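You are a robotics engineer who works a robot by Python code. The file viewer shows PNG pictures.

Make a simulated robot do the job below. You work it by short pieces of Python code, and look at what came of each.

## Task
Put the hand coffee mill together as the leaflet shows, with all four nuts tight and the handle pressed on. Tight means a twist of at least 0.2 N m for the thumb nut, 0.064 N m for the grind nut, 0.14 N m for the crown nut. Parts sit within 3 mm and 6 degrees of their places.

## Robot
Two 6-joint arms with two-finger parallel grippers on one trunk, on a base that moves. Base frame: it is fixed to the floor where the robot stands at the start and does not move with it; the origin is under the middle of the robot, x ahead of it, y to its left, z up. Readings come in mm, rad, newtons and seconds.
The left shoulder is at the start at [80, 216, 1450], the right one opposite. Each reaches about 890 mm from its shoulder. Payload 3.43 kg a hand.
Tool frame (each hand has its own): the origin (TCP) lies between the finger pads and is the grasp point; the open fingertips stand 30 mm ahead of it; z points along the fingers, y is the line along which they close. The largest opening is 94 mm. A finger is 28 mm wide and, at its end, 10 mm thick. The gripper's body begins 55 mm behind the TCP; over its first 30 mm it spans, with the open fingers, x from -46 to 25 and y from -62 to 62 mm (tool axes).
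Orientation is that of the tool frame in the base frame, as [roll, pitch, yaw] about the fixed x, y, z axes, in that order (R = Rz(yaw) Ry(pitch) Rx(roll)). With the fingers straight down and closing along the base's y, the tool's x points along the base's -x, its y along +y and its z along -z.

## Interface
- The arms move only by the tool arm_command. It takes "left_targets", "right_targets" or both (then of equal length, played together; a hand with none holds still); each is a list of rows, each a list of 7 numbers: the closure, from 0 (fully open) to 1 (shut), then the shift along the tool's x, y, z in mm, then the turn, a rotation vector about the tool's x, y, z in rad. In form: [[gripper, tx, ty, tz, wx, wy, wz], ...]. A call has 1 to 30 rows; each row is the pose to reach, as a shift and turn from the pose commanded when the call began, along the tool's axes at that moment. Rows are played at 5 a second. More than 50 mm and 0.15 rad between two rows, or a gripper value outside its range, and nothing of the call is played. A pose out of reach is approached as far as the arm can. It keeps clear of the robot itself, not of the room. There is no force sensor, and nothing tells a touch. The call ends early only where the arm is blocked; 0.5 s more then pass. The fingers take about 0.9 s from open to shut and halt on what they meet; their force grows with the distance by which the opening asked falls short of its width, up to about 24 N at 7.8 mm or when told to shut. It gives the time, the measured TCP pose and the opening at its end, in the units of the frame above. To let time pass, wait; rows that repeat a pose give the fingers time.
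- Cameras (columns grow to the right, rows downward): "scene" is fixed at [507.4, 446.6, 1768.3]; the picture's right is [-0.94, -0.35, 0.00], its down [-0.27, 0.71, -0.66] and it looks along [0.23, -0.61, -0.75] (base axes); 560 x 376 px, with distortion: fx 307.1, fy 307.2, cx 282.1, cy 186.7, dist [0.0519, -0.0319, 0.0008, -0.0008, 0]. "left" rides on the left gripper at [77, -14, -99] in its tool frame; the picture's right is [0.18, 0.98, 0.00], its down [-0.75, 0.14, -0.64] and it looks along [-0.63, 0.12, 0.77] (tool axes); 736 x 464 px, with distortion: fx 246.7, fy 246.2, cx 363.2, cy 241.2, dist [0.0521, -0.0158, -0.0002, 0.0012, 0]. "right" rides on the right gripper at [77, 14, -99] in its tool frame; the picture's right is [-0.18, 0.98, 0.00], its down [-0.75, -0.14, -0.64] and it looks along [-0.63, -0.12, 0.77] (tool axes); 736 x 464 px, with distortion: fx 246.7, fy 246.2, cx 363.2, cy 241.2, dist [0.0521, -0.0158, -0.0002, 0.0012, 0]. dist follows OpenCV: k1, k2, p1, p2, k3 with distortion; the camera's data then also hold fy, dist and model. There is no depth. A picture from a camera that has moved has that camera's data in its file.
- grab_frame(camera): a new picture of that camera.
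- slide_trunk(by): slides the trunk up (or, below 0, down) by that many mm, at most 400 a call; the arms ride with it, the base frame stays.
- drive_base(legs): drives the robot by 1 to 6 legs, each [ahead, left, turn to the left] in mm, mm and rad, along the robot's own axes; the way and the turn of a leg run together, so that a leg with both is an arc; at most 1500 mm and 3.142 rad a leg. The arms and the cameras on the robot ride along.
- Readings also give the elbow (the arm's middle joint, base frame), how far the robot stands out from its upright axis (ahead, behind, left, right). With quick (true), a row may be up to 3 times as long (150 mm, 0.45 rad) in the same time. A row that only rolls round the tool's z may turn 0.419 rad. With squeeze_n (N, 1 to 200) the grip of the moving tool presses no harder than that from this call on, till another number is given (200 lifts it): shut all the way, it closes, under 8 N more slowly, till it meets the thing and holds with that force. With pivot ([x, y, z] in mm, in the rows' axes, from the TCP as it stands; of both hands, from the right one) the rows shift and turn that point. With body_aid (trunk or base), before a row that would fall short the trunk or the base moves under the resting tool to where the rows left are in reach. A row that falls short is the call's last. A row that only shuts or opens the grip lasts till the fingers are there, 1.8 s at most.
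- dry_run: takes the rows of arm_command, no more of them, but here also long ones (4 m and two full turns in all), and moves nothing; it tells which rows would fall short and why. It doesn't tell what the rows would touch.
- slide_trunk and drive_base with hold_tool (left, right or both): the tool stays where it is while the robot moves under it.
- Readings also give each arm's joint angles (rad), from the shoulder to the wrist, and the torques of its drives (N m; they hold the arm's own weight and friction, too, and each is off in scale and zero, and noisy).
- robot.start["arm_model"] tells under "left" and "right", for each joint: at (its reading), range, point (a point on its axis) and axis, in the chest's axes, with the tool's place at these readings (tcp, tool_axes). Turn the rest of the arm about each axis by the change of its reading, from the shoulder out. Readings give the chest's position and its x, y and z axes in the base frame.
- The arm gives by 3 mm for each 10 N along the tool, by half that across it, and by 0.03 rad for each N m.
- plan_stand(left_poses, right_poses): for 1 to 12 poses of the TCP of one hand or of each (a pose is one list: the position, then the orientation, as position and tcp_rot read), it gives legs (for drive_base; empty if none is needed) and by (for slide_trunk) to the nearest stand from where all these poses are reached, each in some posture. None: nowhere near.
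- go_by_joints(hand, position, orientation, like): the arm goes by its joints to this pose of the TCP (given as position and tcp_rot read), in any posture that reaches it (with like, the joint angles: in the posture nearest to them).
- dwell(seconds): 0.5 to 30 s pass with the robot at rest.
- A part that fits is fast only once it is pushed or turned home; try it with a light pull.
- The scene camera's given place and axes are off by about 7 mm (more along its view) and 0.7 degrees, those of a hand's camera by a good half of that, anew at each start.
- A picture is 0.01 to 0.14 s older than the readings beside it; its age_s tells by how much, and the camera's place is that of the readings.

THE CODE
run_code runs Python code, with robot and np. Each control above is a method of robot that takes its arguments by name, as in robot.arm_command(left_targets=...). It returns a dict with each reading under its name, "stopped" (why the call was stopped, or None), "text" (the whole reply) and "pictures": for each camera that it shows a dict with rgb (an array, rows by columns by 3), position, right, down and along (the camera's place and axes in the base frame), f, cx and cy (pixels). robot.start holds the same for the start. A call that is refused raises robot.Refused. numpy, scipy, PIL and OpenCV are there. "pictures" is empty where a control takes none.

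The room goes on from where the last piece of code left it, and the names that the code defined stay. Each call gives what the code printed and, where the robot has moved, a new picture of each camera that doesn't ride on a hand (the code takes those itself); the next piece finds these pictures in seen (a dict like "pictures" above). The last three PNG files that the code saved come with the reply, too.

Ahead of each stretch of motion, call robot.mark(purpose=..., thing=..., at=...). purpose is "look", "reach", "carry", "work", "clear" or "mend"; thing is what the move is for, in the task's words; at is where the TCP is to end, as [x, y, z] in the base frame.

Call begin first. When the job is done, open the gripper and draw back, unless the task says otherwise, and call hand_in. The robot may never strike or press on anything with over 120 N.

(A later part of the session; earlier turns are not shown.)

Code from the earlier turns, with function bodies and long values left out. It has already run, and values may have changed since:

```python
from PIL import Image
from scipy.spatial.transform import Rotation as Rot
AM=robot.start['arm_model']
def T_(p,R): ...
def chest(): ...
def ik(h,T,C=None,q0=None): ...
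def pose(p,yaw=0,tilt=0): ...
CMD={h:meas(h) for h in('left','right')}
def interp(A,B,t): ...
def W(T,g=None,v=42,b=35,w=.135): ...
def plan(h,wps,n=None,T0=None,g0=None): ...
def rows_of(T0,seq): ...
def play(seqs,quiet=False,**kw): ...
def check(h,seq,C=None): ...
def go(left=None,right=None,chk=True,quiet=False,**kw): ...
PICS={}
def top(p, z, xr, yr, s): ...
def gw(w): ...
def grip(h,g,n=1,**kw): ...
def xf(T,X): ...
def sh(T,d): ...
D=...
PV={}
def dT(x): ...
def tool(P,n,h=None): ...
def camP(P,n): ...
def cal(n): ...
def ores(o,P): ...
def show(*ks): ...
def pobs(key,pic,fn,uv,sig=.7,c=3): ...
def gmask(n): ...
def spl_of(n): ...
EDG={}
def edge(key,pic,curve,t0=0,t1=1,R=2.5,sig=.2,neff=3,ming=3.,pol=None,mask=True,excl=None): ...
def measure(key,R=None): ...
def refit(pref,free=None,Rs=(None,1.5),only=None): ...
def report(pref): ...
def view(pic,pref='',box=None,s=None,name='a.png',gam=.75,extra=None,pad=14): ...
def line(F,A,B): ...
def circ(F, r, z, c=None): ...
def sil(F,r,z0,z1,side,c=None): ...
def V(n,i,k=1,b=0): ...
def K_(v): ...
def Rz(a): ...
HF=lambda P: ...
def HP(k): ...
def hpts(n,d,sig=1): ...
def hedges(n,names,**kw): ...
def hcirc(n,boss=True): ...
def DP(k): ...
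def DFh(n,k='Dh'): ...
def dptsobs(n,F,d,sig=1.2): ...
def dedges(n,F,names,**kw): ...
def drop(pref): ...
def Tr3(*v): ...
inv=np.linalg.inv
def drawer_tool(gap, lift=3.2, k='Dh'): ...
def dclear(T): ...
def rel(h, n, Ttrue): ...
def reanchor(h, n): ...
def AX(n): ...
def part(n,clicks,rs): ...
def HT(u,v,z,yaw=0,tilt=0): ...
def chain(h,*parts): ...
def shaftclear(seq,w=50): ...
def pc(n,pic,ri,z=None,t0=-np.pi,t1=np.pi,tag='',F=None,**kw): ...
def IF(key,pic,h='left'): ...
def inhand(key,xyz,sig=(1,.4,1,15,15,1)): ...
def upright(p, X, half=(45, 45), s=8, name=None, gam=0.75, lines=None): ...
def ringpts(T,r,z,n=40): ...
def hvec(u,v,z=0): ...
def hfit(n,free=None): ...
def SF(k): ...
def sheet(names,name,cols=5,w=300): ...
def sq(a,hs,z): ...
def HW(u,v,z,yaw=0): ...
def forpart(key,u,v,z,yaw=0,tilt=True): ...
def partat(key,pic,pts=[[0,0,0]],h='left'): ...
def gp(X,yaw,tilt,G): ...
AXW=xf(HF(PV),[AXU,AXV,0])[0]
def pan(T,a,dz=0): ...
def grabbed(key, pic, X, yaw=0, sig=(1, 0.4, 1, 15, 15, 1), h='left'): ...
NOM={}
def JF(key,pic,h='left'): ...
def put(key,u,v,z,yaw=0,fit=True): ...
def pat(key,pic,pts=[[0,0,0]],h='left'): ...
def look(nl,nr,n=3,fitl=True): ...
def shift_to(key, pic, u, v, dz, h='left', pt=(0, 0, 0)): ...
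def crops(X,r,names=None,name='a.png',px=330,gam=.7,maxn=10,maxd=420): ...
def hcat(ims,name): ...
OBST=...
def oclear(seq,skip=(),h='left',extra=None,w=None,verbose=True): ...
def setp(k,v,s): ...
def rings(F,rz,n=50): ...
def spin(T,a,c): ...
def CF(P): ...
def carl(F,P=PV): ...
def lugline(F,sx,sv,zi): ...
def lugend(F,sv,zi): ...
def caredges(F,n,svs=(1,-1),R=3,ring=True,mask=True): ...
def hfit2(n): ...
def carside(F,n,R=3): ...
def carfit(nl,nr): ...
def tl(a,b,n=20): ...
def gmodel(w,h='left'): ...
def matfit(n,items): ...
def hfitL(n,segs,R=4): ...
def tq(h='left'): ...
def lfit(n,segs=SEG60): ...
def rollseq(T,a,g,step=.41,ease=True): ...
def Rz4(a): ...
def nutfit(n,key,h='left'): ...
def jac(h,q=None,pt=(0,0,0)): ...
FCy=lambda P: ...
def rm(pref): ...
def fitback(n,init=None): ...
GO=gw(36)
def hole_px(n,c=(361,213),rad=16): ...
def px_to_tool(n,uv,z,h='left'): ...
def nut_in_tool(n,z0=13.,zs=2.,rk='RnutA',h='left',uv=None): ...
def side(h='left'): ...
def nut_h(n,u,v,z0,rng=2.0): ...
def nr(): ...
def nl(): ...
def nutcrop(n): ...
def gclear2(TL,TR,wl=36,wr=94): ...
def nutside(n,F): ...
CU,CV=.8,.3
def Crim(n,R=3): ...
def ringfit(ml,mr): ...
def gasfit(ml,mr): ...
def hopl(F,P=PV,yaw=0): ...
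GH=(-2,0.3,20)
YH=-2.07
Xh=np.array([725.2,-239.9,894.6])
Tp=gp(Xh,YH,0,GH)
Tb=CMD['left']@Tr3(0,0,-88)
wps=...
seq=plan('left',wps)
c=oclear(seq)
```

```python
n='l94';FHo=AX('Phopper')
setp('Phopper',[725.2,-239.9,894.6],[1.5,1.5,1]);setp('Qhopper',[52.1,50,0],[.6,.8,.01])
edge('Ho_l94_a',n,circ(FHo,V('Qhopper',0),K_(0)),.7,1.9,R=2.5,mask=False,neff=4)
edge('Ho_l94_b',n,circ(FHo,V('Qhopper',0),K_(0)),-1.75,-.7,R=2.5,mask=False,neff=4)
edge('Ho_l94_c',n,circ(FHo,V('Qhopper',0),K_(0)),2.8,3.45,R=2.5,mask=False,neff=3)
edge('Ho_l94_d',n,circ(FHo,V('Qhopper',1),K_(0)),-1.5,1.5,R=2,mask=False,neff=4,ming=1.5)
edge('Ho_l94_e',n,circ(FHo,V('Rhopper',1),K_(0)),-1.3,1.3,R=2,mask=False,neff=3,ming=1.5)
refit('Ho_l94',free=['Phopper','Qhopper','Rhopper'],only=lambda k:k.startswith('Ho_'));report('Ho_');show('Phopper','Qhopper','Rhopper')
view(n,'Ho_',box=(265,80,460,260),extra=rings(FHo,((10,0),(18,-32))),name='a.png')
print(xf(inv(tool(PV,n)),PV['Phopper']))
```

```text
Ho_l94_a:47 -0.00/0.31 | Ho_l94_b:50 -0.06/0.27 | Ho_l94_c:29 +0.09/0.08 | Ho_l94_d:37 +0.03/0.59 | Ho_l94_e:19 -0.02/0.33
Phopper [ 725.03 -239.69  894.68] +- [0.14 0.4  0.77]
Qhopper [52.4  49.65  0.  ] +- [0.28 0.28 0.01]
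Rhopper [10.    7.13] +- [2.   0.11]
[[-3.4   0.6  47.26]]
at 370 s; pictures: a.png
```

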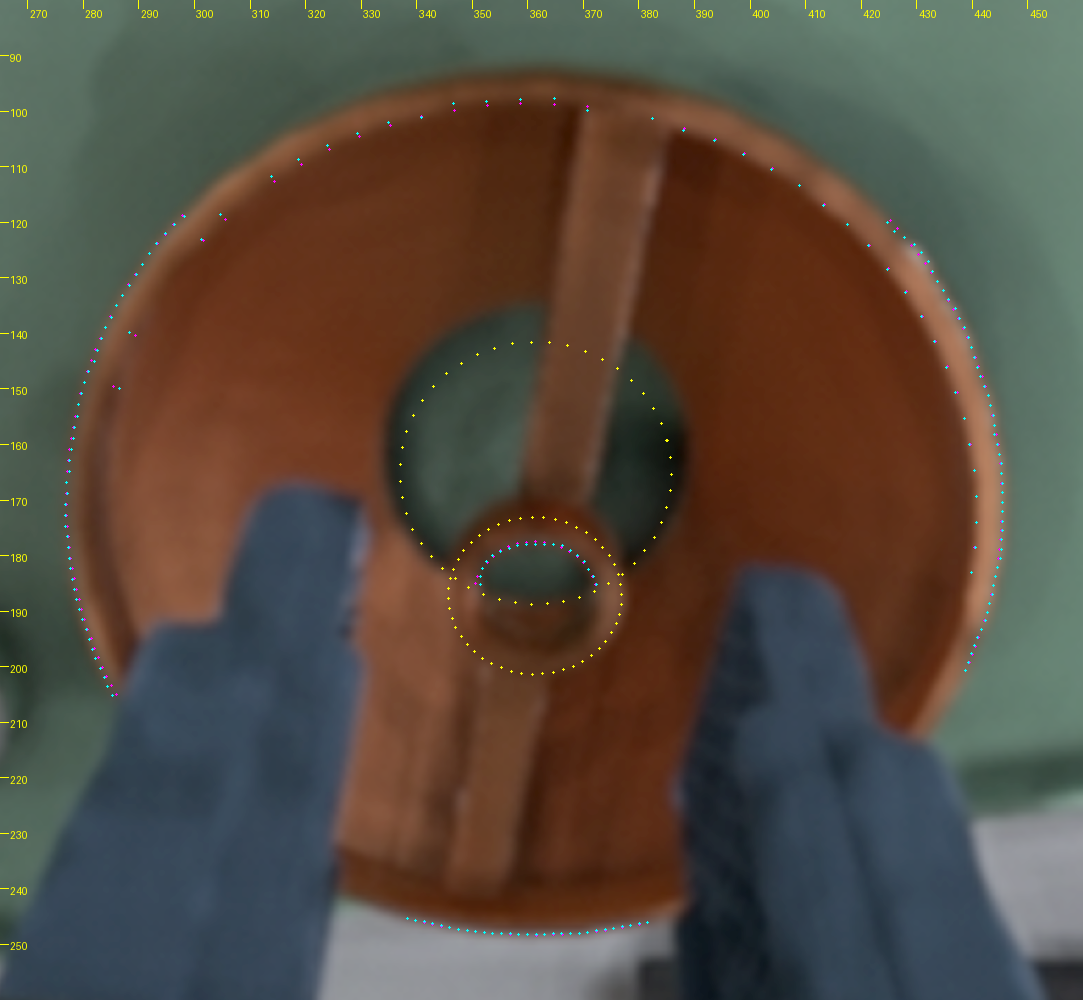

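```python
T=CMD['left']@Tr3(-1.2,.3,27.6)
robot.mark(purpose='reach',thing='hopper',at=[float(x) for x in T[:3,3]])
play({'left':chain('left',[W(T,g=gw(31),v=14)])})
grip('left',1.)
n=nl();m=nr();look(n,m);print(n,m,tq())
view(n,'none',box=(230,60,500,330),extra=hopl(AX('Phopper'),yaw=-.5),name='a.png') if tool(PV,n) is not None else 0
print(xf(inv(tool(PV,n)),PV['Phopper']))
```

```text
t 371.4 left p=[ 726.5 -238.3  916.3] dp=[ 0.92  0.9  -0.7 ] dr=[-3.22  2.44 -5.59] w=31.1 q=[-0.01  0.24  0.    1.38  0.   -1.62 -1.73] chest z 1486.1
t 372.2 left p=[ 726.8 -238.4  916. ] dp=[ 1.22  0.8  -1.  ] dr=[-3.22  2.44 -5.59] w=19.2 q=[-0.01  0.24  0.    1.38  0.   -1.62 -1.73] chest z 1486.1
l95 r80 [ 2.2  11.52 -0.07  8.27  0.11  0.02 -0.09]
[[-1.99 -0.47 20.42]]
at 372 s; pictures: scene, a.png
```

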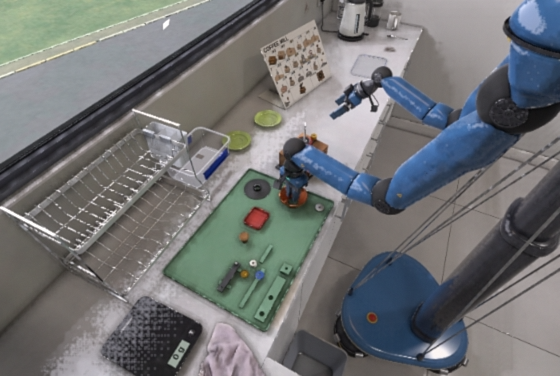

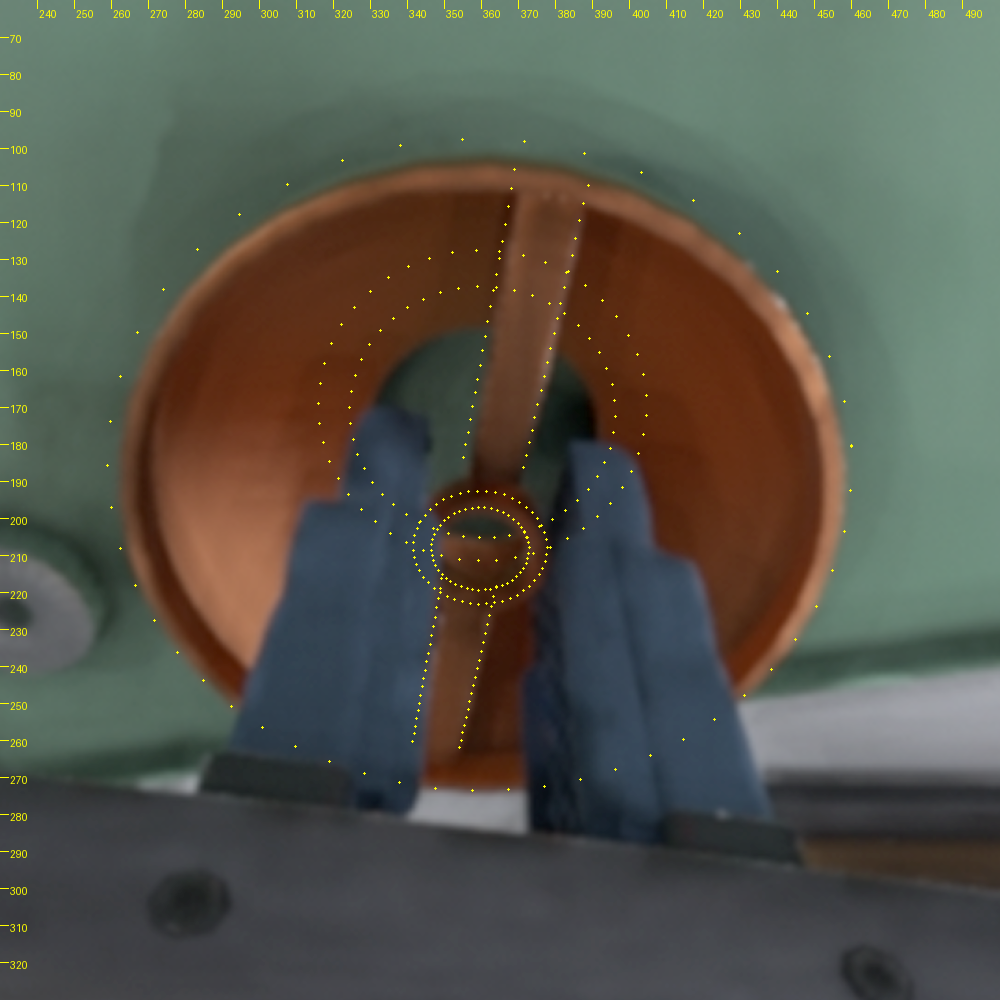

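```python
grabbed('Jh','l95',PV['Phopper'],yaw=-.5,sig=(1.5,1,1,15,15,15))
def hopfit(n,key='Jh',free=None,pre='Hh_'):
    F=JF(key,n)
    edge(f'{pre}{n}_a',n,circ(F,V('Qhopper',0),K_(0)),.7,1.9,R=3,mask=False,neff=4)
    edge(f'{pre}{n}_b',n,circ(F,V('Qhopper',0),K_(0)),-1.9,-.7,R=3,mask=False,neff=4)
    edge(f'{pre}{n}_c',n,circ(F,V('Qhopper',0),K_(0)),3.0,3.25,R=2.5,mask=False,neff=3)
    edge(f'{pre}{n}_d',n,circ(F,V('Qhopper',1),K_(0)),-1.0,1.0,R=3,mask=False,neff=4,ming=1.5)
    edge(f'{pre}{n}_e',n,circ(F,V('Rhopper',1),K_(0)),-1.,1.,R=2,mask=False,neff=3,ming=1.5)
    refit(f'{pre}{n}',free=free or [key],only=lambda k:k.startswith(f'{pre}{n}'));report(f'{pre}{n}');show(key)
hopfit('l95')
def hopl(F,P=PV,yaw=0):
    out=rings(F,((52.4,0),(10,0),(7.15,0),(30,-42.3),(24.4,-42.3)),50);u=np.linspace(0,1,20)[:,None]
    out.append(xf(F(P)@Rz4(yaw),np.vstack([np.array([sx*4.5,sv*11,-7])+np.array([0,sv*38,0])*u for sx in(1,-1) for sv in(1,-1)])));return out
view('l95','Hh_',box=(240,80,480,290),extra=hopl(JF('Jh','l95')),name='a.png')
Tseat=put('Jh',CU,CV,82.6,0,fit=False);print(Tseat[:3,3],Rot.from_matrix(Tseat[:3,:3]).as_euler('xyz'))
for dC in (0,20):
    C=sh(chest(),(0,0,dC))
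    print('trunk+',dC,[(z,round(ik('left',sh(Tseat,(0,0,z-82.6)),C)[1],1)) for z in (170,175,180,185,190,200,205)])
    for nm,T in dict(white=pose((760,50,890),-1.69),lid=pose((877.6,-253.7,884),-1.9),lidl=pose((877.6,-253.7,884),-1.9,0),crank=pose((811,120,885),-1.6),handle=pose((824,-25,895),-1.6),crown=pose((770,90,890),-1.6),grind=pose((624,-245,884),-1.6)).items(): print(nm,round(ik('left',T,C)[1],1),end='; ')
    print()
print(ik('left',sh(Tseat,(0,0,180-82.6))),np.array(AM['left']['range']))
```

```text
Hh_l95_a:50 +0.15/0.39 | Hh_l95_b:50 -0.08/0.27 | Hh_l95_c:12 +0.01/0.12 | Hh_l95_d:48 -0.16/0.80 | Hh_l95_e:16 -0.10/0.35
Jh [ 0.32 -0.97  0.28 -3.1  -6.55 -0.  ] +- [ 0.05  0.05  0.1   2.36  3.49 15.  ]
[ 757.18 -448.12 1037.63] [-3.14  0.    1.24]
trunk+ 0 [(170, np.float64(0.0)), (175, np.float64(0.0)), (180, np.float64(0.0)), (185, np.float64(1.8)), (190, np.float64(4.9)), (200, np.float64(11.0)), (205, np.float64(14.0))]
white 0.0; lid 24.5; lidl 24.5; crank 0.0; handle 0.0; crown 0.0; grind 0.0; 
trunk+ 20 [(170, np.float64(0.0)), (175, np.float64(0.0)), (180, np.float64(0.0)), (185, np.float64(0.0)), (190, np.float64(0.0)), (200, np.float64(0.0)), (205, np.float64(1.8))]
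white 0.0; lid 34.6; lidl 34.6; crank 0.5; handle 0.0; crown 0.0; grind 0.0; 
(array([-0.34,  0.73,  0.  ,  1.27,  0.  , -2.  , -1.23]), np.float64(1.4079227937154725e-13)) [[-1.87  1.87]
 [-1.15  2.16]
 [ 0.    0.  ]
 [ 0.03  2.57]
 [-2.86  2.86]
 [-2.01  2.01]
 [-3.    3.  ]]
at 372 s; pictures: a.png
```

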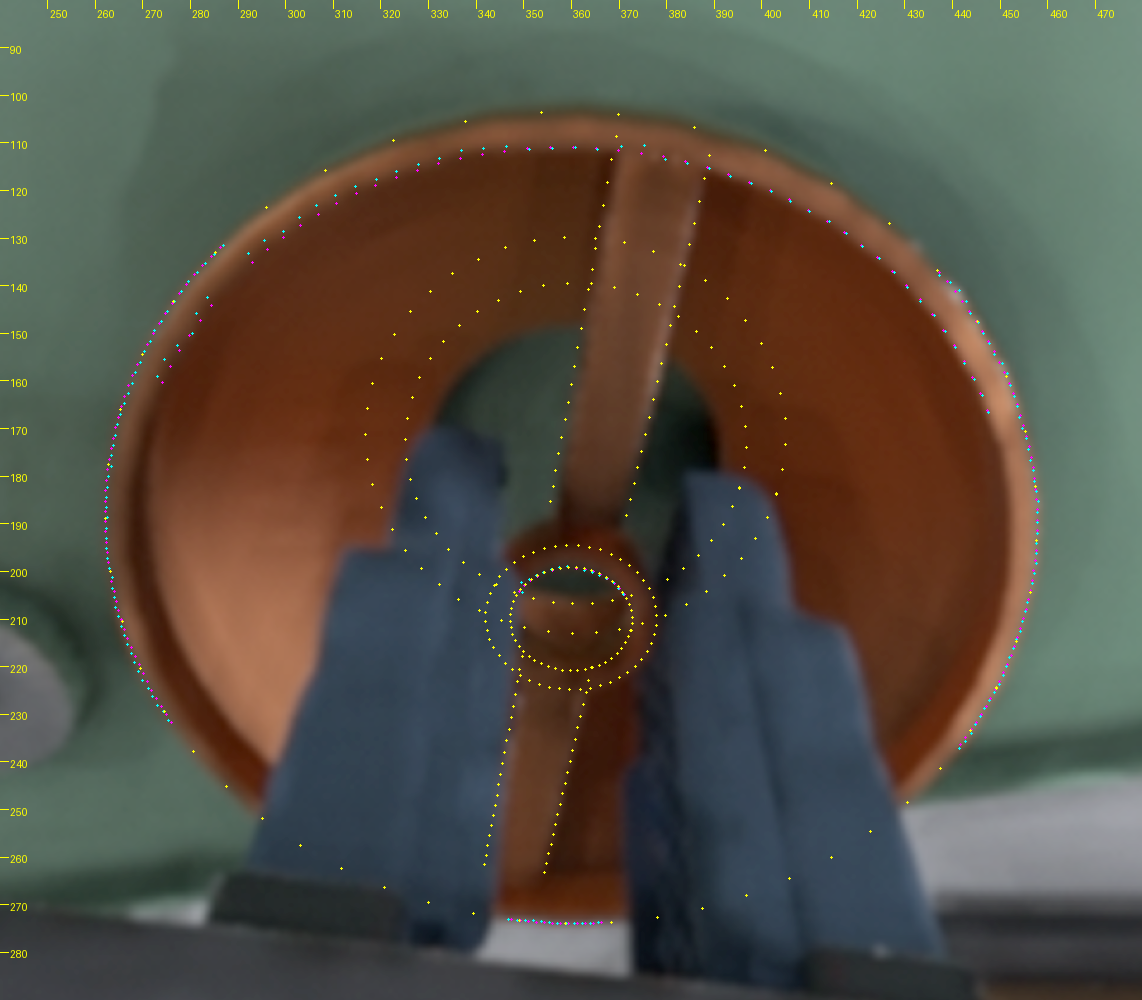

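```python
def lean(T,a,c):
    c=np.array(c,float);d=c[:2]-np.array([311,-90.]);d/=np.linalg.norm(d);ax=np.array([d[1],-d[0],0])
    R=Rot.from_rotvec(ax*a).as_matrix();return T_(c+R@(T[:3,3]-c),R@T[:3,:3])
HZ=PV['H'][2]
def hp(z,du=0,dv=0): return put('Jh',CU+du,CV+dv,z,0,fit=False)
Tover=lean(hp(186),.09,[*AXW,HZ+144]);print(Tover[:3,2])
Tpre=lean(sh(hp(188),(-15,62,0)),.12,[AXW[0]-15,AXW[1]+62,HZ+146])
wps=[W(sh(CMD['left'],(0,0,110)),b=60,v=40),W(Tpre,b=30),W(Tover,b=10,v=30),W(hp(166),b=8,v=20),W(hp(146),v=15)]
seq=plan('left',wps)
D=NOM['Jh']@dT(PV['Jh'])
hm=xf(D,np.vstack([[[r*np.cos(t),r*np.sin(t),z] for t in np.linspace(0,6.28,60)] for r,z in ((52.5,0),(52.5,-8),(42,-20),(30,-32),(30,-42.3),(27,-42.3),(24,-42.3),(18,-32))]))
def fine(seq,k=4,h='left'):
    out=[];T0=CMD[h]
    for T,g in seq:
        out+=[(interp(T0,T,t),g) for t in np.arange(1,k+1)/k];T0=T
    return out
OBST.pop('hopper',None)
oclear(fine(seq),extra=hm,w=19);print(check('left',seq))
print([round(ik('left',T)[0][5],2) for T,g in seq])
print(robot.dry_run(left_targets=rows_of(CMD['left'],seq))['text'][:400])
```

```text
Traceback (most recent call last):
  File "code186", line 6, in <module>
    Tover=lean(hp(186),.09,[*AXW,HZ+144]);print(Tover[:3,2])
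  File "code186", line 3, in lean
    R=Rot.from_rotvec(ax*a).as_matrix();return T_(c+R@(T[:3,3]-c),R@T[:3,:3])
                                                       ~~~~~~~^~
ValueError: operands could not be broadcast together with shapes (3,) (4,)
at 372 s; pictures: none, as the robot has not moved
```

```python
print(AXW)
Tover=lean(hp(186),.09,[AXW[0],AXW[1],HZ+144]);print(Tover[:3,2])
Tpre=lean(sh(hp(188),(-15,62,0)),.12,[AXW[0]-15,AXW[1]+62,HZ+146])
wps=[W(sh(CMD['left'],(0,0,110)),b=60,v=40),W(Tpre,b=30),W(Tover,b=10,v=30),W(hp(166),b=8,v=20),W(hp(146),v=15)]
seq=plan('left',wps)
D=NOM['Jh']@dT(PV['Jh'])
hm=xf(D,np.vstack([[[r*np.cos(t),r*np.sin(t),z] for t in np.linspace(0,6.28,60)] for r,z in ((52.5,0),(52.5,-8),(42,-20),(30,-32),(30,-42.3),(27,-42.3),(24,-42.3),(18,-32))]))
def fine(seq,k=4,h='left'):
    out=[];T0=CMD[h]
    for T,g in seq:
        out+=[(interp(T0,T,t),g) for t in np.arange(1,k+1)/k];T0=T
    return out
OBST.pop('hopper',None)
oclear(fine(seq),extra=hm,w=19);print(check('left',seq))
print([round(float(ik('left',T)[0][5]),2) for T,g in seq])
print(np.array([xf(inv(HF(PV))@T@D,[0,0,-42.3])[0] for T,g in seq]).round(0))
print(robot.dry_run(left_targets=rows_of(CMD['left'],seq))['text'][:400])
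```

```text
[ 756.21 -451.25  934.9 ]
[ 0.07 -0.06 -1.  ]
52 rows {'shaft': (8.6, 51)}
(np.float64(14.070589079631334), 6, array([-0.34,  0.7 ,  0.  ,  1.22,  0.  , -1.92, -1.23]))
[-1.68, -1.8, -1.9, -1.98, -2.01, -2.01, -2.01, -2.01, -2.01, -1.99, -1.97, -1.94, -1.92]
[[-96. 188. -61.]
 [-96. 188. -24.]
 [-93. 182.  13.]
 [-85. 164.  47.]
 [-72. 137.  74.]
 [-58. 108.  99.]
 [-45.  79. 124.]
 [-30.  50. 142.]
 [-15.  26. 145.]
 [ -1.   3. 142.]
 [  1.   0. 125.]
 [  1.   0. 111.]
 [  1.   0. 104.]]
left hand would fall short: row 6, 7, 8, 9 (row 6: joint 5 at its end (1 is at the shoulder); short by 31.0 mm and 0.035 rad; another posture of the arm reaches the last pose; with body_aid the robot looks for a place from which the rows are in reach)
at 372 s; pictures: scene
```

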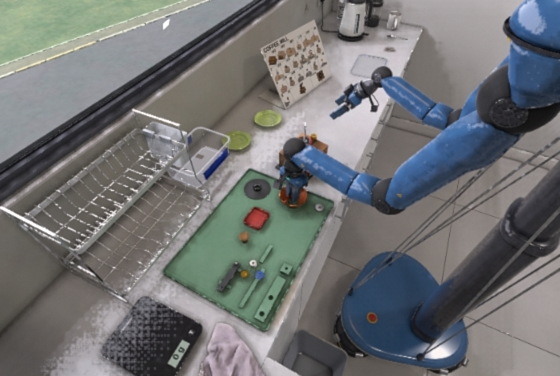

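```python
Tover=lean(hp(186),.14,[AXW[0],AXW[1],HZ+144])
Tpre=lean(sh(hp(187),(8,62,0)),.24,[AXW[0]+8,AXW[1]+62,HZ+145])
T1=sh(CMD['left'],(0,0,45))
wps=[W(T1,b=25,v=35),W(lean(sh(CMD['left'],(15,-45,125)),.15,CMD['left'][:3,3]+(15,-45,60)),b=50),W(Tpre,b=30),W(Tover,b=10,v=30),W(lean(hp(168),.03,[AXW[0],AXW[1],HZ+126]),b=8,v=20),W(hp(146),v=15)]
seq=plan('left',wps)
oclear(fine(seq),extra=hm,w=19);print(check('left',seq))
print([round(float(ik('left',T)[0][5]),2) for T,g in seq])
print(np.array([xf(inv(HF(PV))@T@D,[0,0,-42.3])[0] for T,g in seq]).round(0))
print(robot.dry_run(left_targets=rows_of(CMD['left'],seq))['text'][:400])
```

```text
52 rows {'shaft': (8.6, 51)}
(np.float64(2.0070078864262704e-11), 3, array([-0.34,  0.7 ,  0.  ,  1.22,  0.  , -1.92, -1.23]))
[-1.67, -1.76, -1.81, -1.85, -1.88, -1.92, -1.94, -1.96, -1.96, -1.96, -1.96, -1.93, -1.92]
[[-96. 188. -64.]
 [-94. 184. -31.]
 [-82. 169.   4.]
 [-69. 151.  38.]
 [-55. 129.  68.]
 [-39. 105.  96.]
 [-23.  80. 124.]
 [-11.  53. 142.]
 [ -4.  27. 144.]
 [  1.   2. 141.]
 [  1.   0. 124.]
 [  1.   0. 111.]
 [  1.   0. 104.]]
every row is in reach
at 372 s; pictures: scene
```

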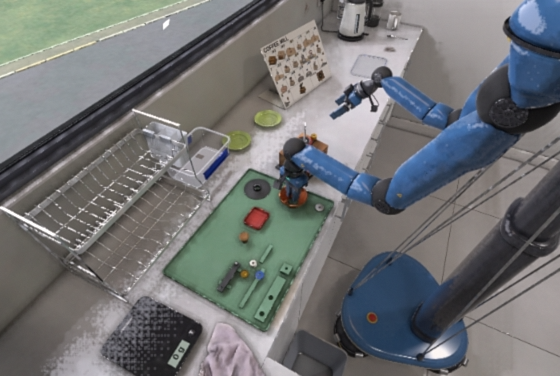

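```python
robot.mark(purpose='carry',thing='hopper',at=[float(x) for x in hp(82.6)[:3,3]])
go(left=wps)
n=nl();m=nr();look(n,m);print(n,m)
hfit(m)
hopfit(n)
pat('Jh',n,[[0,0,0],[0,0,-42.3]])
view(n,'Hh_',box=(220,40,520,300),extra=hopl(JF('Jh',n))+rings(HF,((2.5,129.5),(4,106))),name='a.png')
upright(cal(m),[AXW[0],AXW[1],HZ+100],(70,70),7,'b.png',lines=hopl(JF('Jh',m)))
```

```text
t 375.2 left p=[ 756.6 -447.  1098.8] dp=[-0.58  1.12 -2.23] dr=[-3.28  3.07 -0.92] w=19.2 q=[-0.34  0.69  0.    1.23  0.01 -1.92 -1.23] chest z 1486.1
l96 r81
Hh_l96_a:50 +0.02/0.34 | Hh_l96_b:50 +0.08/0.38 | Hh_l96_c:12 +0.01/0.11 | Hh_l96_d:41 -0.11/0.38 | Hh_l96_e:15 -0.29/0.63
Jh [  0.49  -1.3   -0.5  -10.49  -2.38  -0.  ] +- [ 0.05  0.05  0.11  2.45  3.45 15.  ]
Jh l96 [[-0.22, 1.68, 142.77], [-0.22, 1.13, 100.47]] tilt [-0. 13.] yaw -0.002
at 375 s; pictures: scene, a.png, b.png
```

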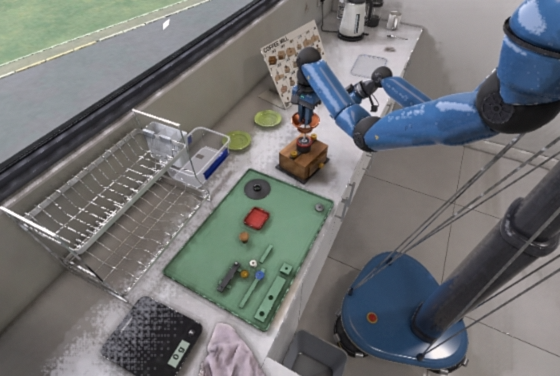

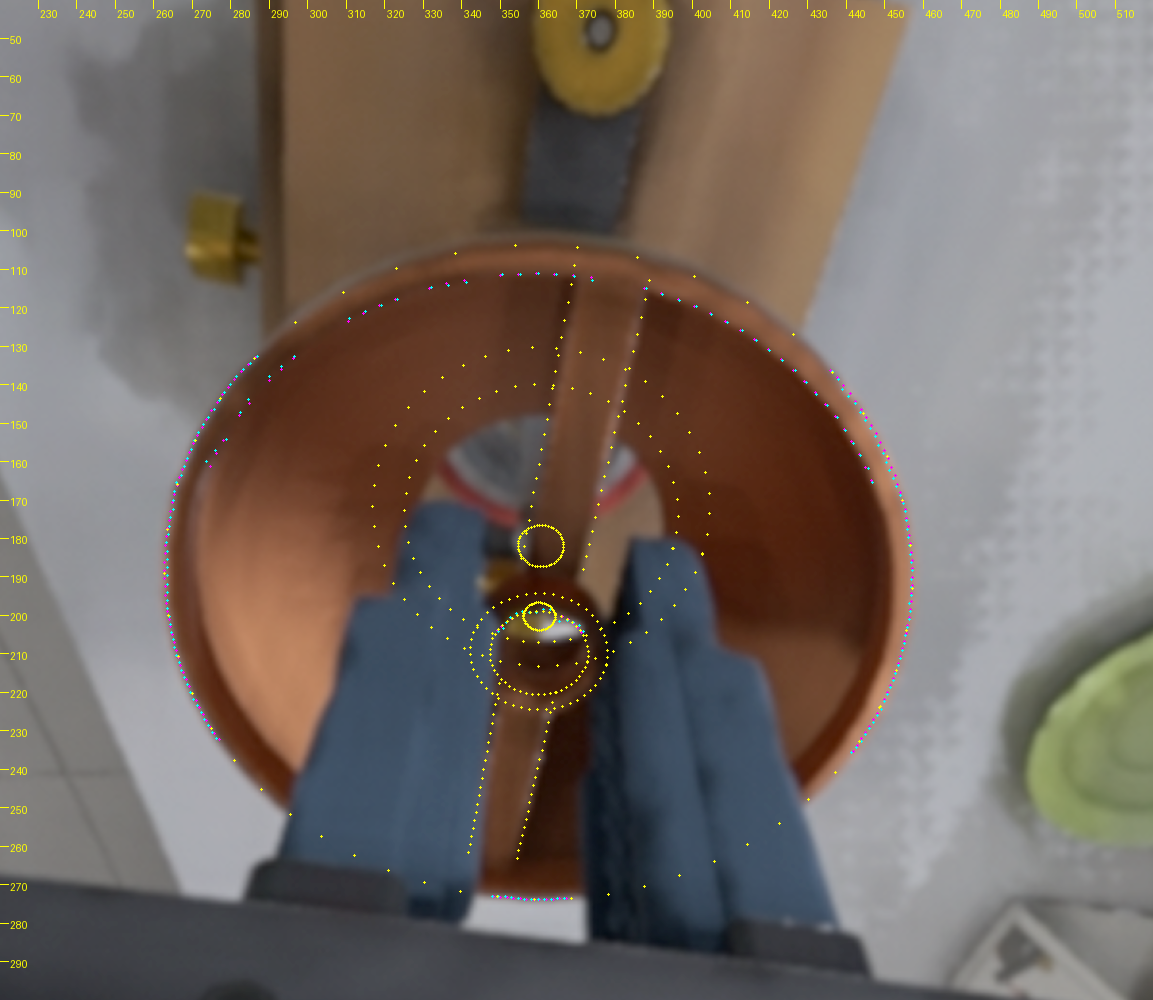

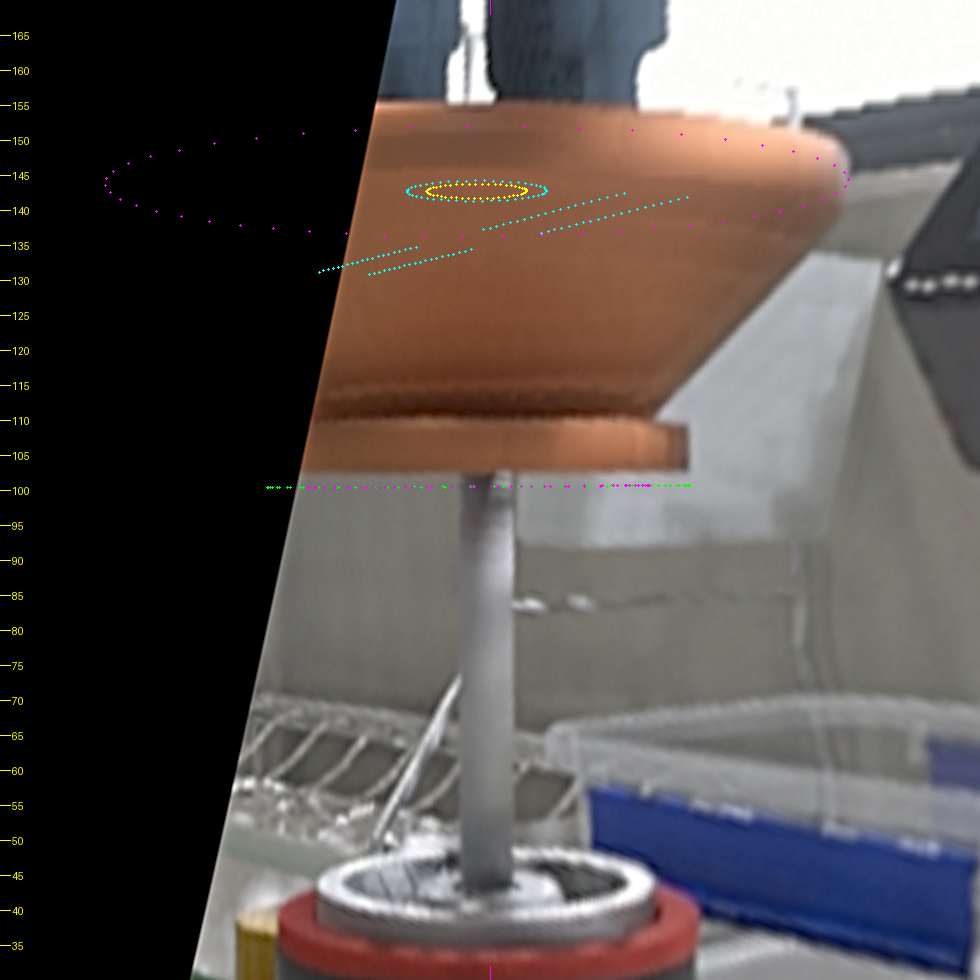

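```python
T1=shift_to('Jh','l96',CU,CV,-2,pt=(0,0,-20))
T2=sh(T1,(0,0,-52.5))
go(left=[W(T1,b=1,v=6),W(sh(T1,(0,0,-16)),b=1,v=9),W(T2,v=16)])
n=nl();m=nr();look(n,m);print(n,m,tq())
hfit(m)
hopfit(n)
pat('Jh',n,[[0,0,0],[0,0,-42.3]])
view(n,'Hh_',box=(220,40,520,300),extra=hopl(JF('Jh',n))+rings(lambda P:HW(CU,CV,0),((2.5,129.5),(4,106))),name='a.png')
upright(cal(m),[AXW[0],AXW[1],HZ+65],(60,50),10,'b.png',lines=hopl(JF('Jh',m))+rings(lambda P:HW(CU,CV,0),((24,44),)))
```

```text
t 376.9 left p=[ 757.7 -449.  1045. ] dp=[-0.08  0.51 -1.53] dr=[-3.28  3.07 -0.92] w=19.2 q=[-0.34  0.67  0.    1.11  0.01 -1.77 -1.23] chest z 1486.1
l97 r82 [ 2.09 18.75  0.12  9.45  0.18 -0.05 -0.1 ]
Hh_l97_a:46 +0.01/0.50 | Hh_l97_b:50 +0.06/0.37 | Hh_l97_c:12 +0.04/0.11 | Hh_l97_d:34 -0.16/0.46 | Hh_l97_e:11 -0.74/0.84
Jh [  0.48  -1.32  -0.53 -10.18  -3.69  -0.  ] +- [ 0.07  0.06  0.12  2.6   3.75 15.  ]
Jh l97 [[1.98, 0.46, 88.38], [2.04, -0.07, 46.09]] tilt [-1. 13.] yaw -0.002
at 377 s; pictures: scene, a.png, b.png
```

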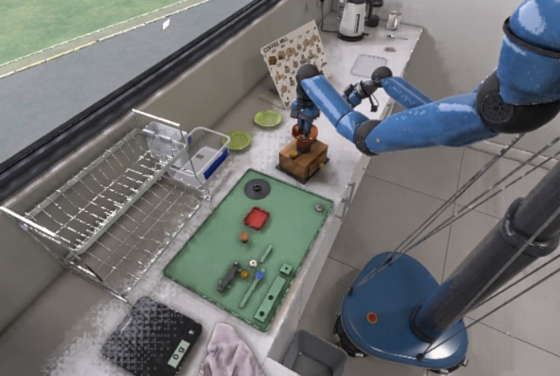

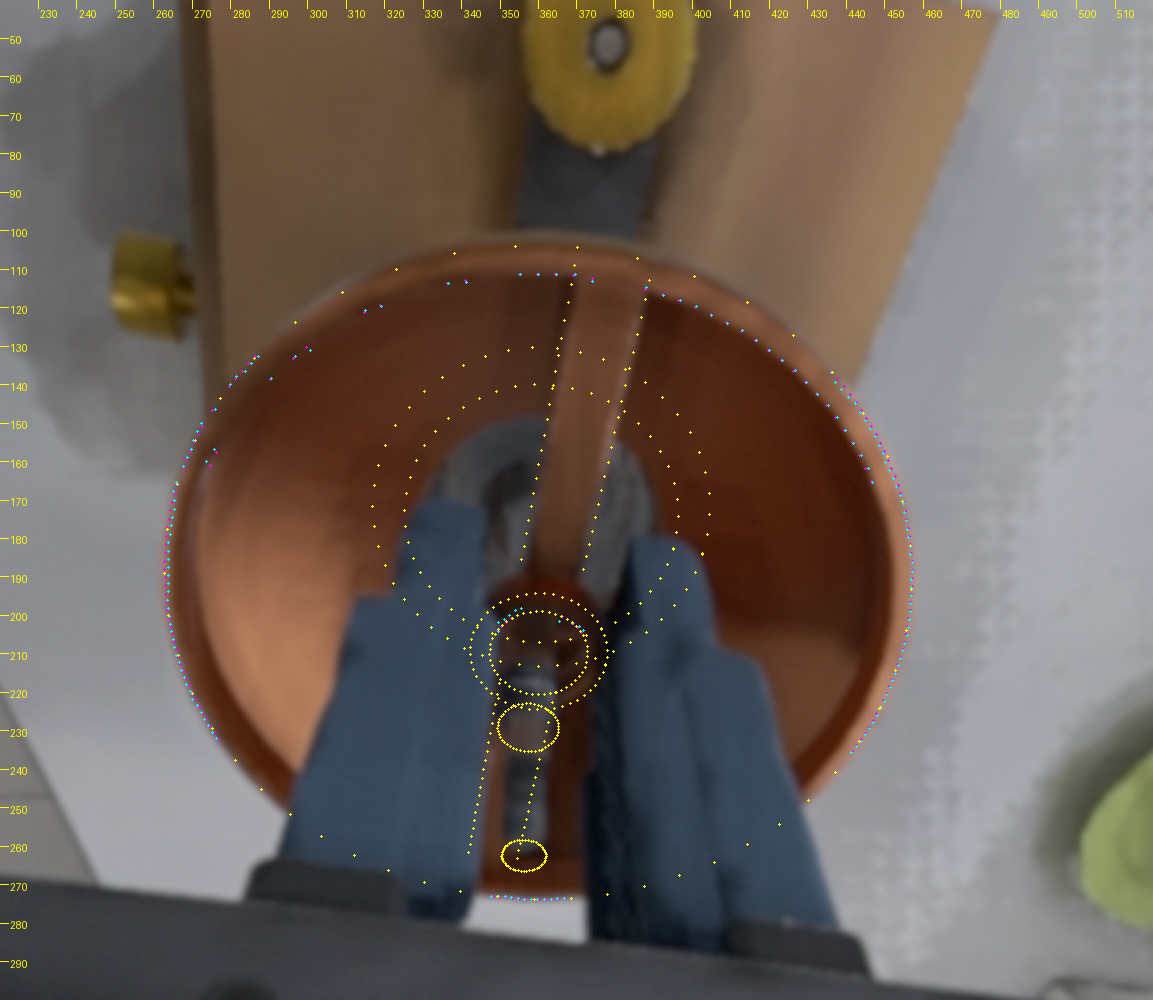

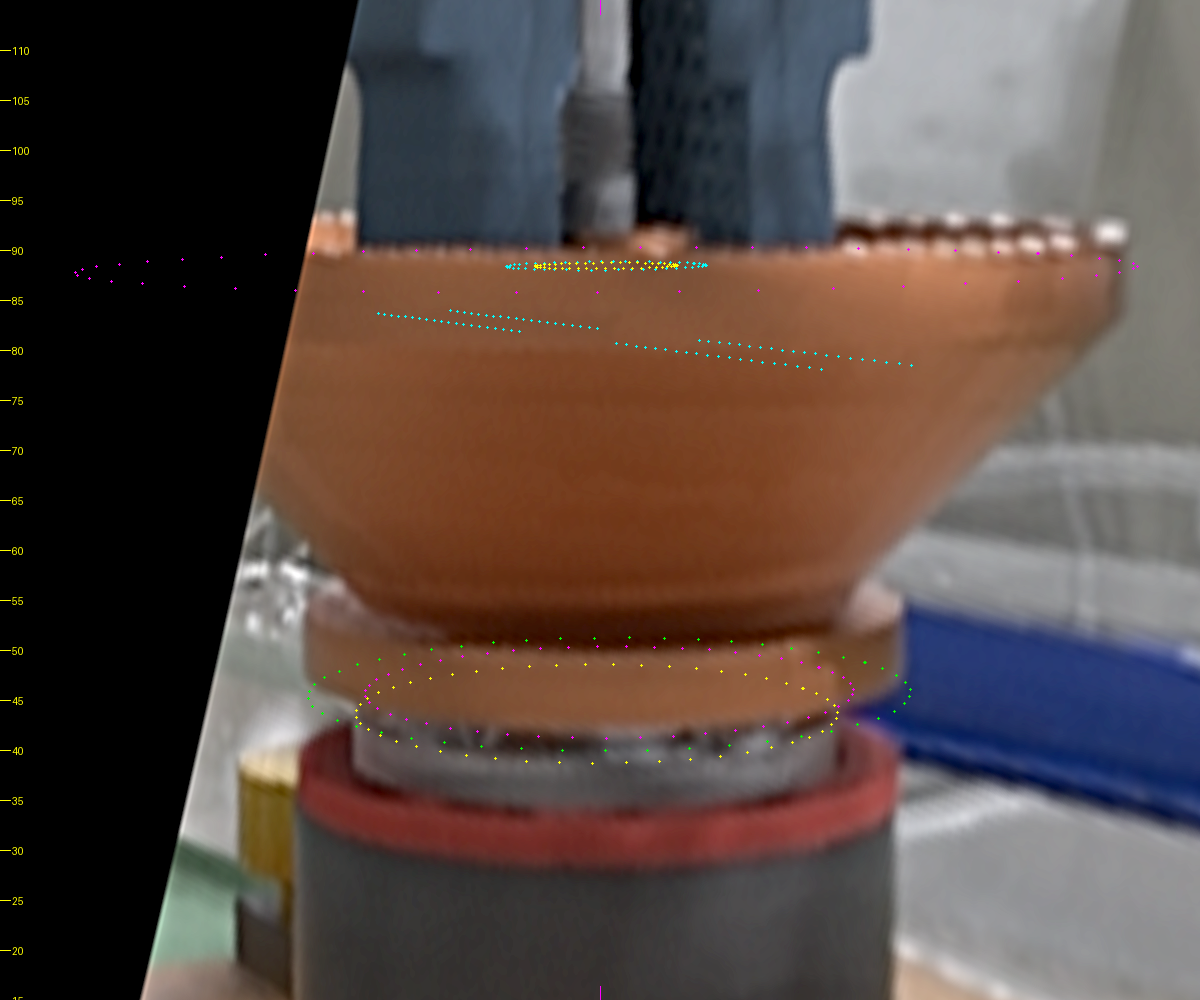

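```python
print(PV['NL'],[k for k in EDG if 'NL' in k or k.startswith('Nl')][-6:])
view('l97','none',box=(200,0,540,300),extra=rings(AX('NL'),((12.5,0),(3.3,0)))+[xf(HF(PV),np.array([[s*65,v,0] for s in(-1,1) for v in np.linspace(-80,80,60)]))]+rings(lambda P:HW(CU,CV,0),((2.5,129.5),(4,106),(16,44))),name='a.png')
```

```text
[ 0.25 65.34 26.14] []
at 377 s; pictures: a.png
```

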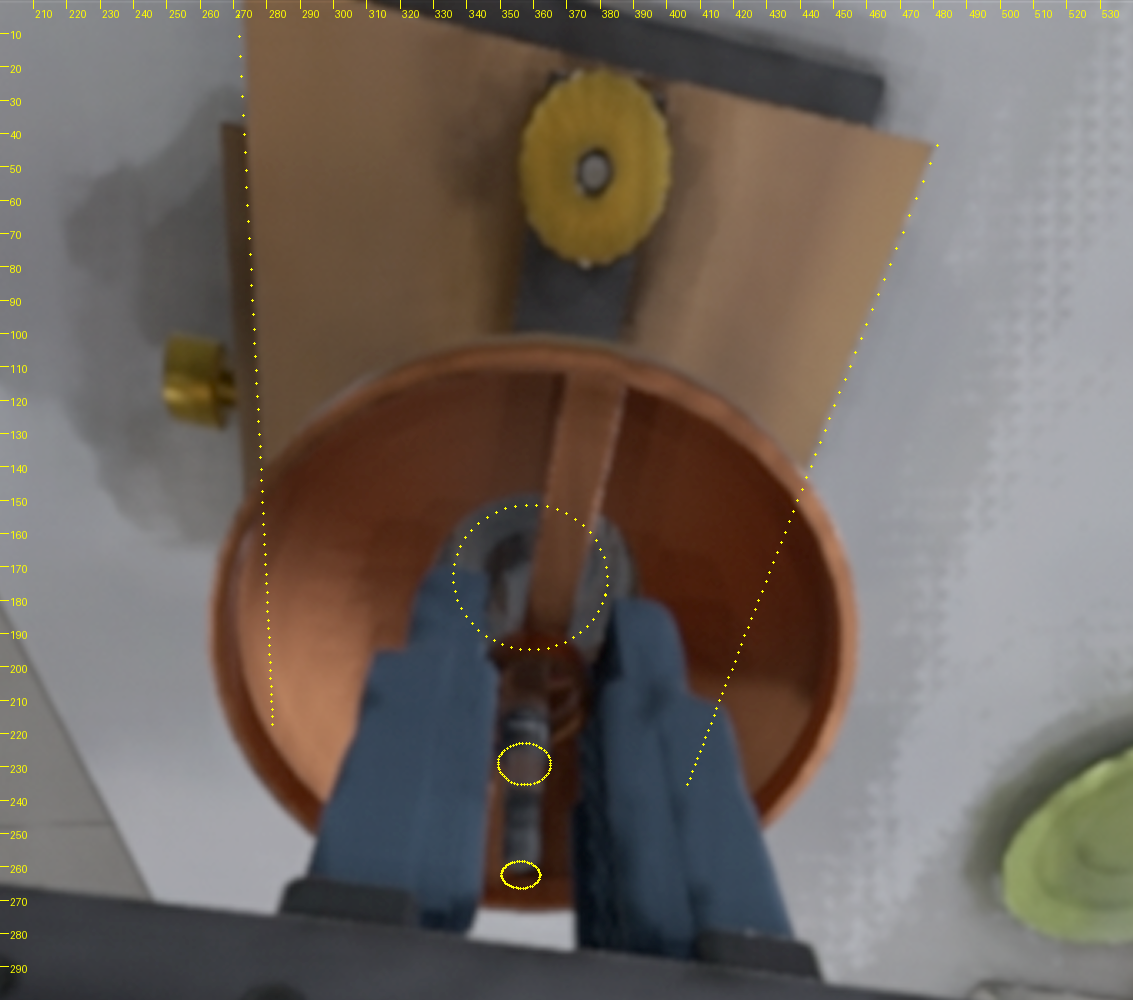

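```python
FNL=lambda P:HF(P)@T_(P['NL'],np.eye(3))
def vfit(n,segs=(('FL','BL',.1,.4),('FL','BL',.65,.95),('BL','BR',.03,.3),('FL','FR',.05,.3))):
    for i,(a,b,t0,t1) in enumerate(segs): edge(f'He_{n}_{i}',n,line(HF,HP(a),HP(b)),t0,t1,R=3.5)
    edge(f'He_{n}_nut',n,circ(FNL,V('RnutA',0),K_(0)),-np.pi,np.pi,R=3,neff=5,mask=False)
    refit('He_'+n+'_',free=['d_'+n+'l'],Rs=(None,2,1.5));report('He_'+n);show('d_'+n+'l')
vfit('l97')
pat('Jh','l97',[[0,0,0],[0,0,-42.3]])
view('l97','He_',box=(200,0,540,300),extra=rings(FNL,((3.3,0),))+rings(lambda P:HW(CU,CV,0),((2.5,129.5),(4,106),(16,44))),name='a.png')
upright(cal('r82'),[AXW[0],AXW[1],HZ+65],(60,50),10,'b.png',lines=hopl(JF('Jh','r82'))+rings(lambda P:HW(CU,CV,0),((24,44),)))
```

```text
He_l97_0:28 +0.02/0.16 | He_l97_1:40 -0.13/0.20 | He_l97_2:50 -0.02/0.22 | He_l97_3:50 -0.02/0.27 | He_l97_nut:50 +0.12/0.42
d_l97l [-0.94  0.09 -1.38  0.18  0.84 -1.43] +- [0.14 0.16 0.19 1.2  1.32 0.96]
Jh l97 [[2.07, -0.46, 89.76], [2.12, -0.96, 47.46]] tilt [-1. 12.] yaw -0.001
at 377 s; pictures: a.png, b.png
```

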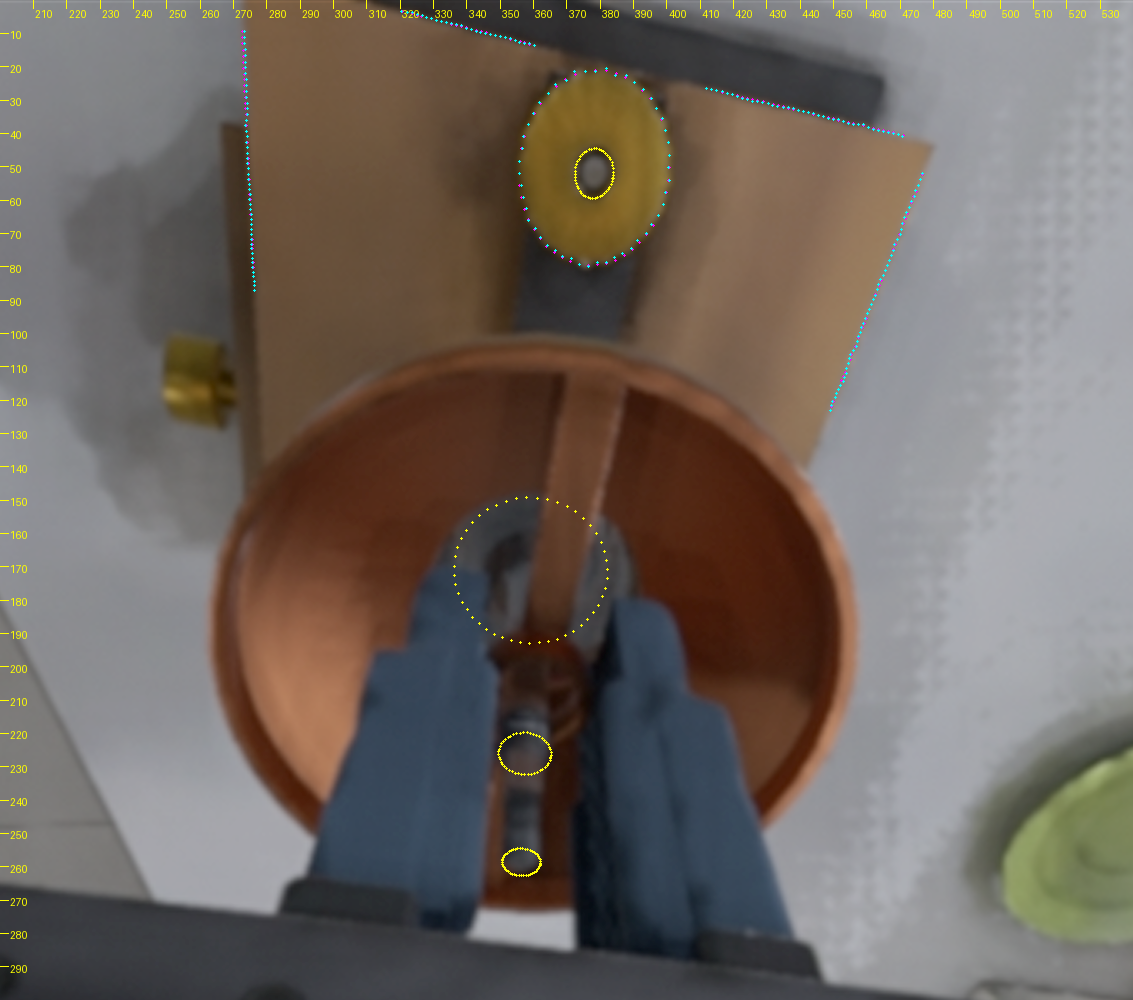

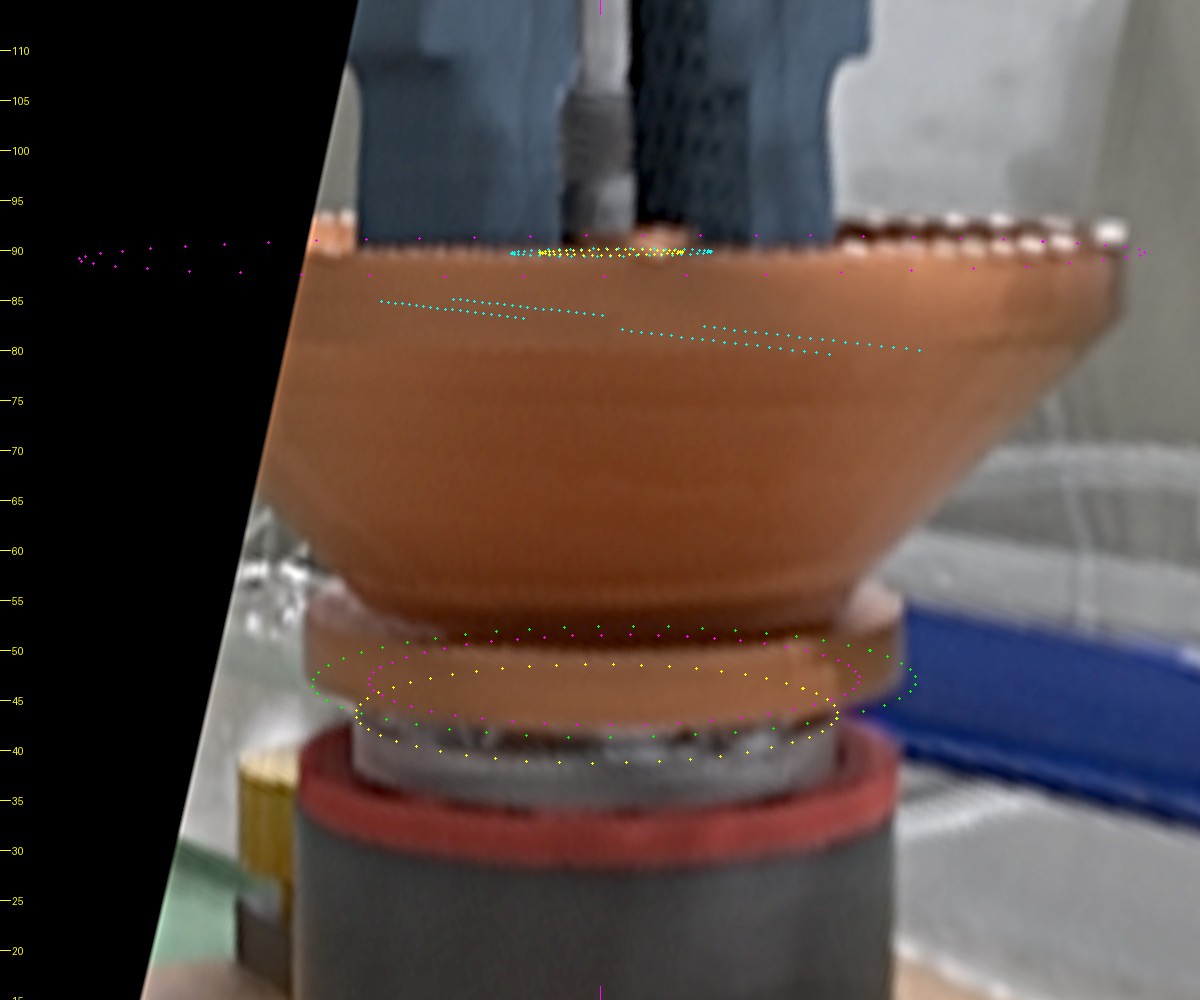

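```python
def huv(du,dv,dz=0): return HF(PV)[:3,:3]@np.array([du,dv,dz])
T1=sh(CMD['left'],huv(-1.05,.55,-.8))
T2=sh(T1,(0,0,-8.0))
go(left=[W(T1,b=0,v=2),W(T2,v=2.2)])
n=nl();m=nr();look(n,m);print(n,m,tq())
hfit(m);vfit(n)
hopfit(n)
pat('Jh',n,[[0,0,0],[0,0,-42.3]])
upright(cal(m),[AXW[0],AXW[1],HZ+65],(60,50),10,'b.png')
```

```text
t 378.6 left p=[ 756.1 -448.4 1039.1] dp=[-0.86  0.25  1.37] dr=[-1.48 -0.92 -1.9 ] w=19.2 q=[-0.34  0.66  0.    1.09  0.   -1.75 -1.23] chest z 1486.0
l98 r83 [ 1.97 17.43 -0.15  8.28  0.08  0.53 -0.09]
He_l98_0:29 +0.04/0.13 | He_l98_1:41 -0.07/0.22 | He_l98_2:50 +0.00/0.17 | He_l98_3:50 +0.03/0.09 | He_l98_nut:50 +0.16/0.46
d_l98l [-0.4   0.91 -1.05  0.35  0.86 -0.93] +- [0.13 0.15 0.18 1.19 1.31 0.93]
Hh_l98_a:47 -0.12/0.58 | Hh_l98_b:50 -0.02/0.43 | Hh_l98_c:12 +0.02/0.04 | Hh_l98_d:33 +0.03/0.48 | Hh_l98_e:16 -0.51/0.63
Jh [  0.56  -1.26  -0.64 -19.67  -0.08  -0.  ] +- [ 0.06  0.06  0.12  2.57  4.09 15.  ]
Jh l98 [[1.31, -0.37, 82.26], [1.33, -1.19, 39.96]] tilt [-0. 19.] yaw -0.001
at 379 s; pictures: scene, b.png
```

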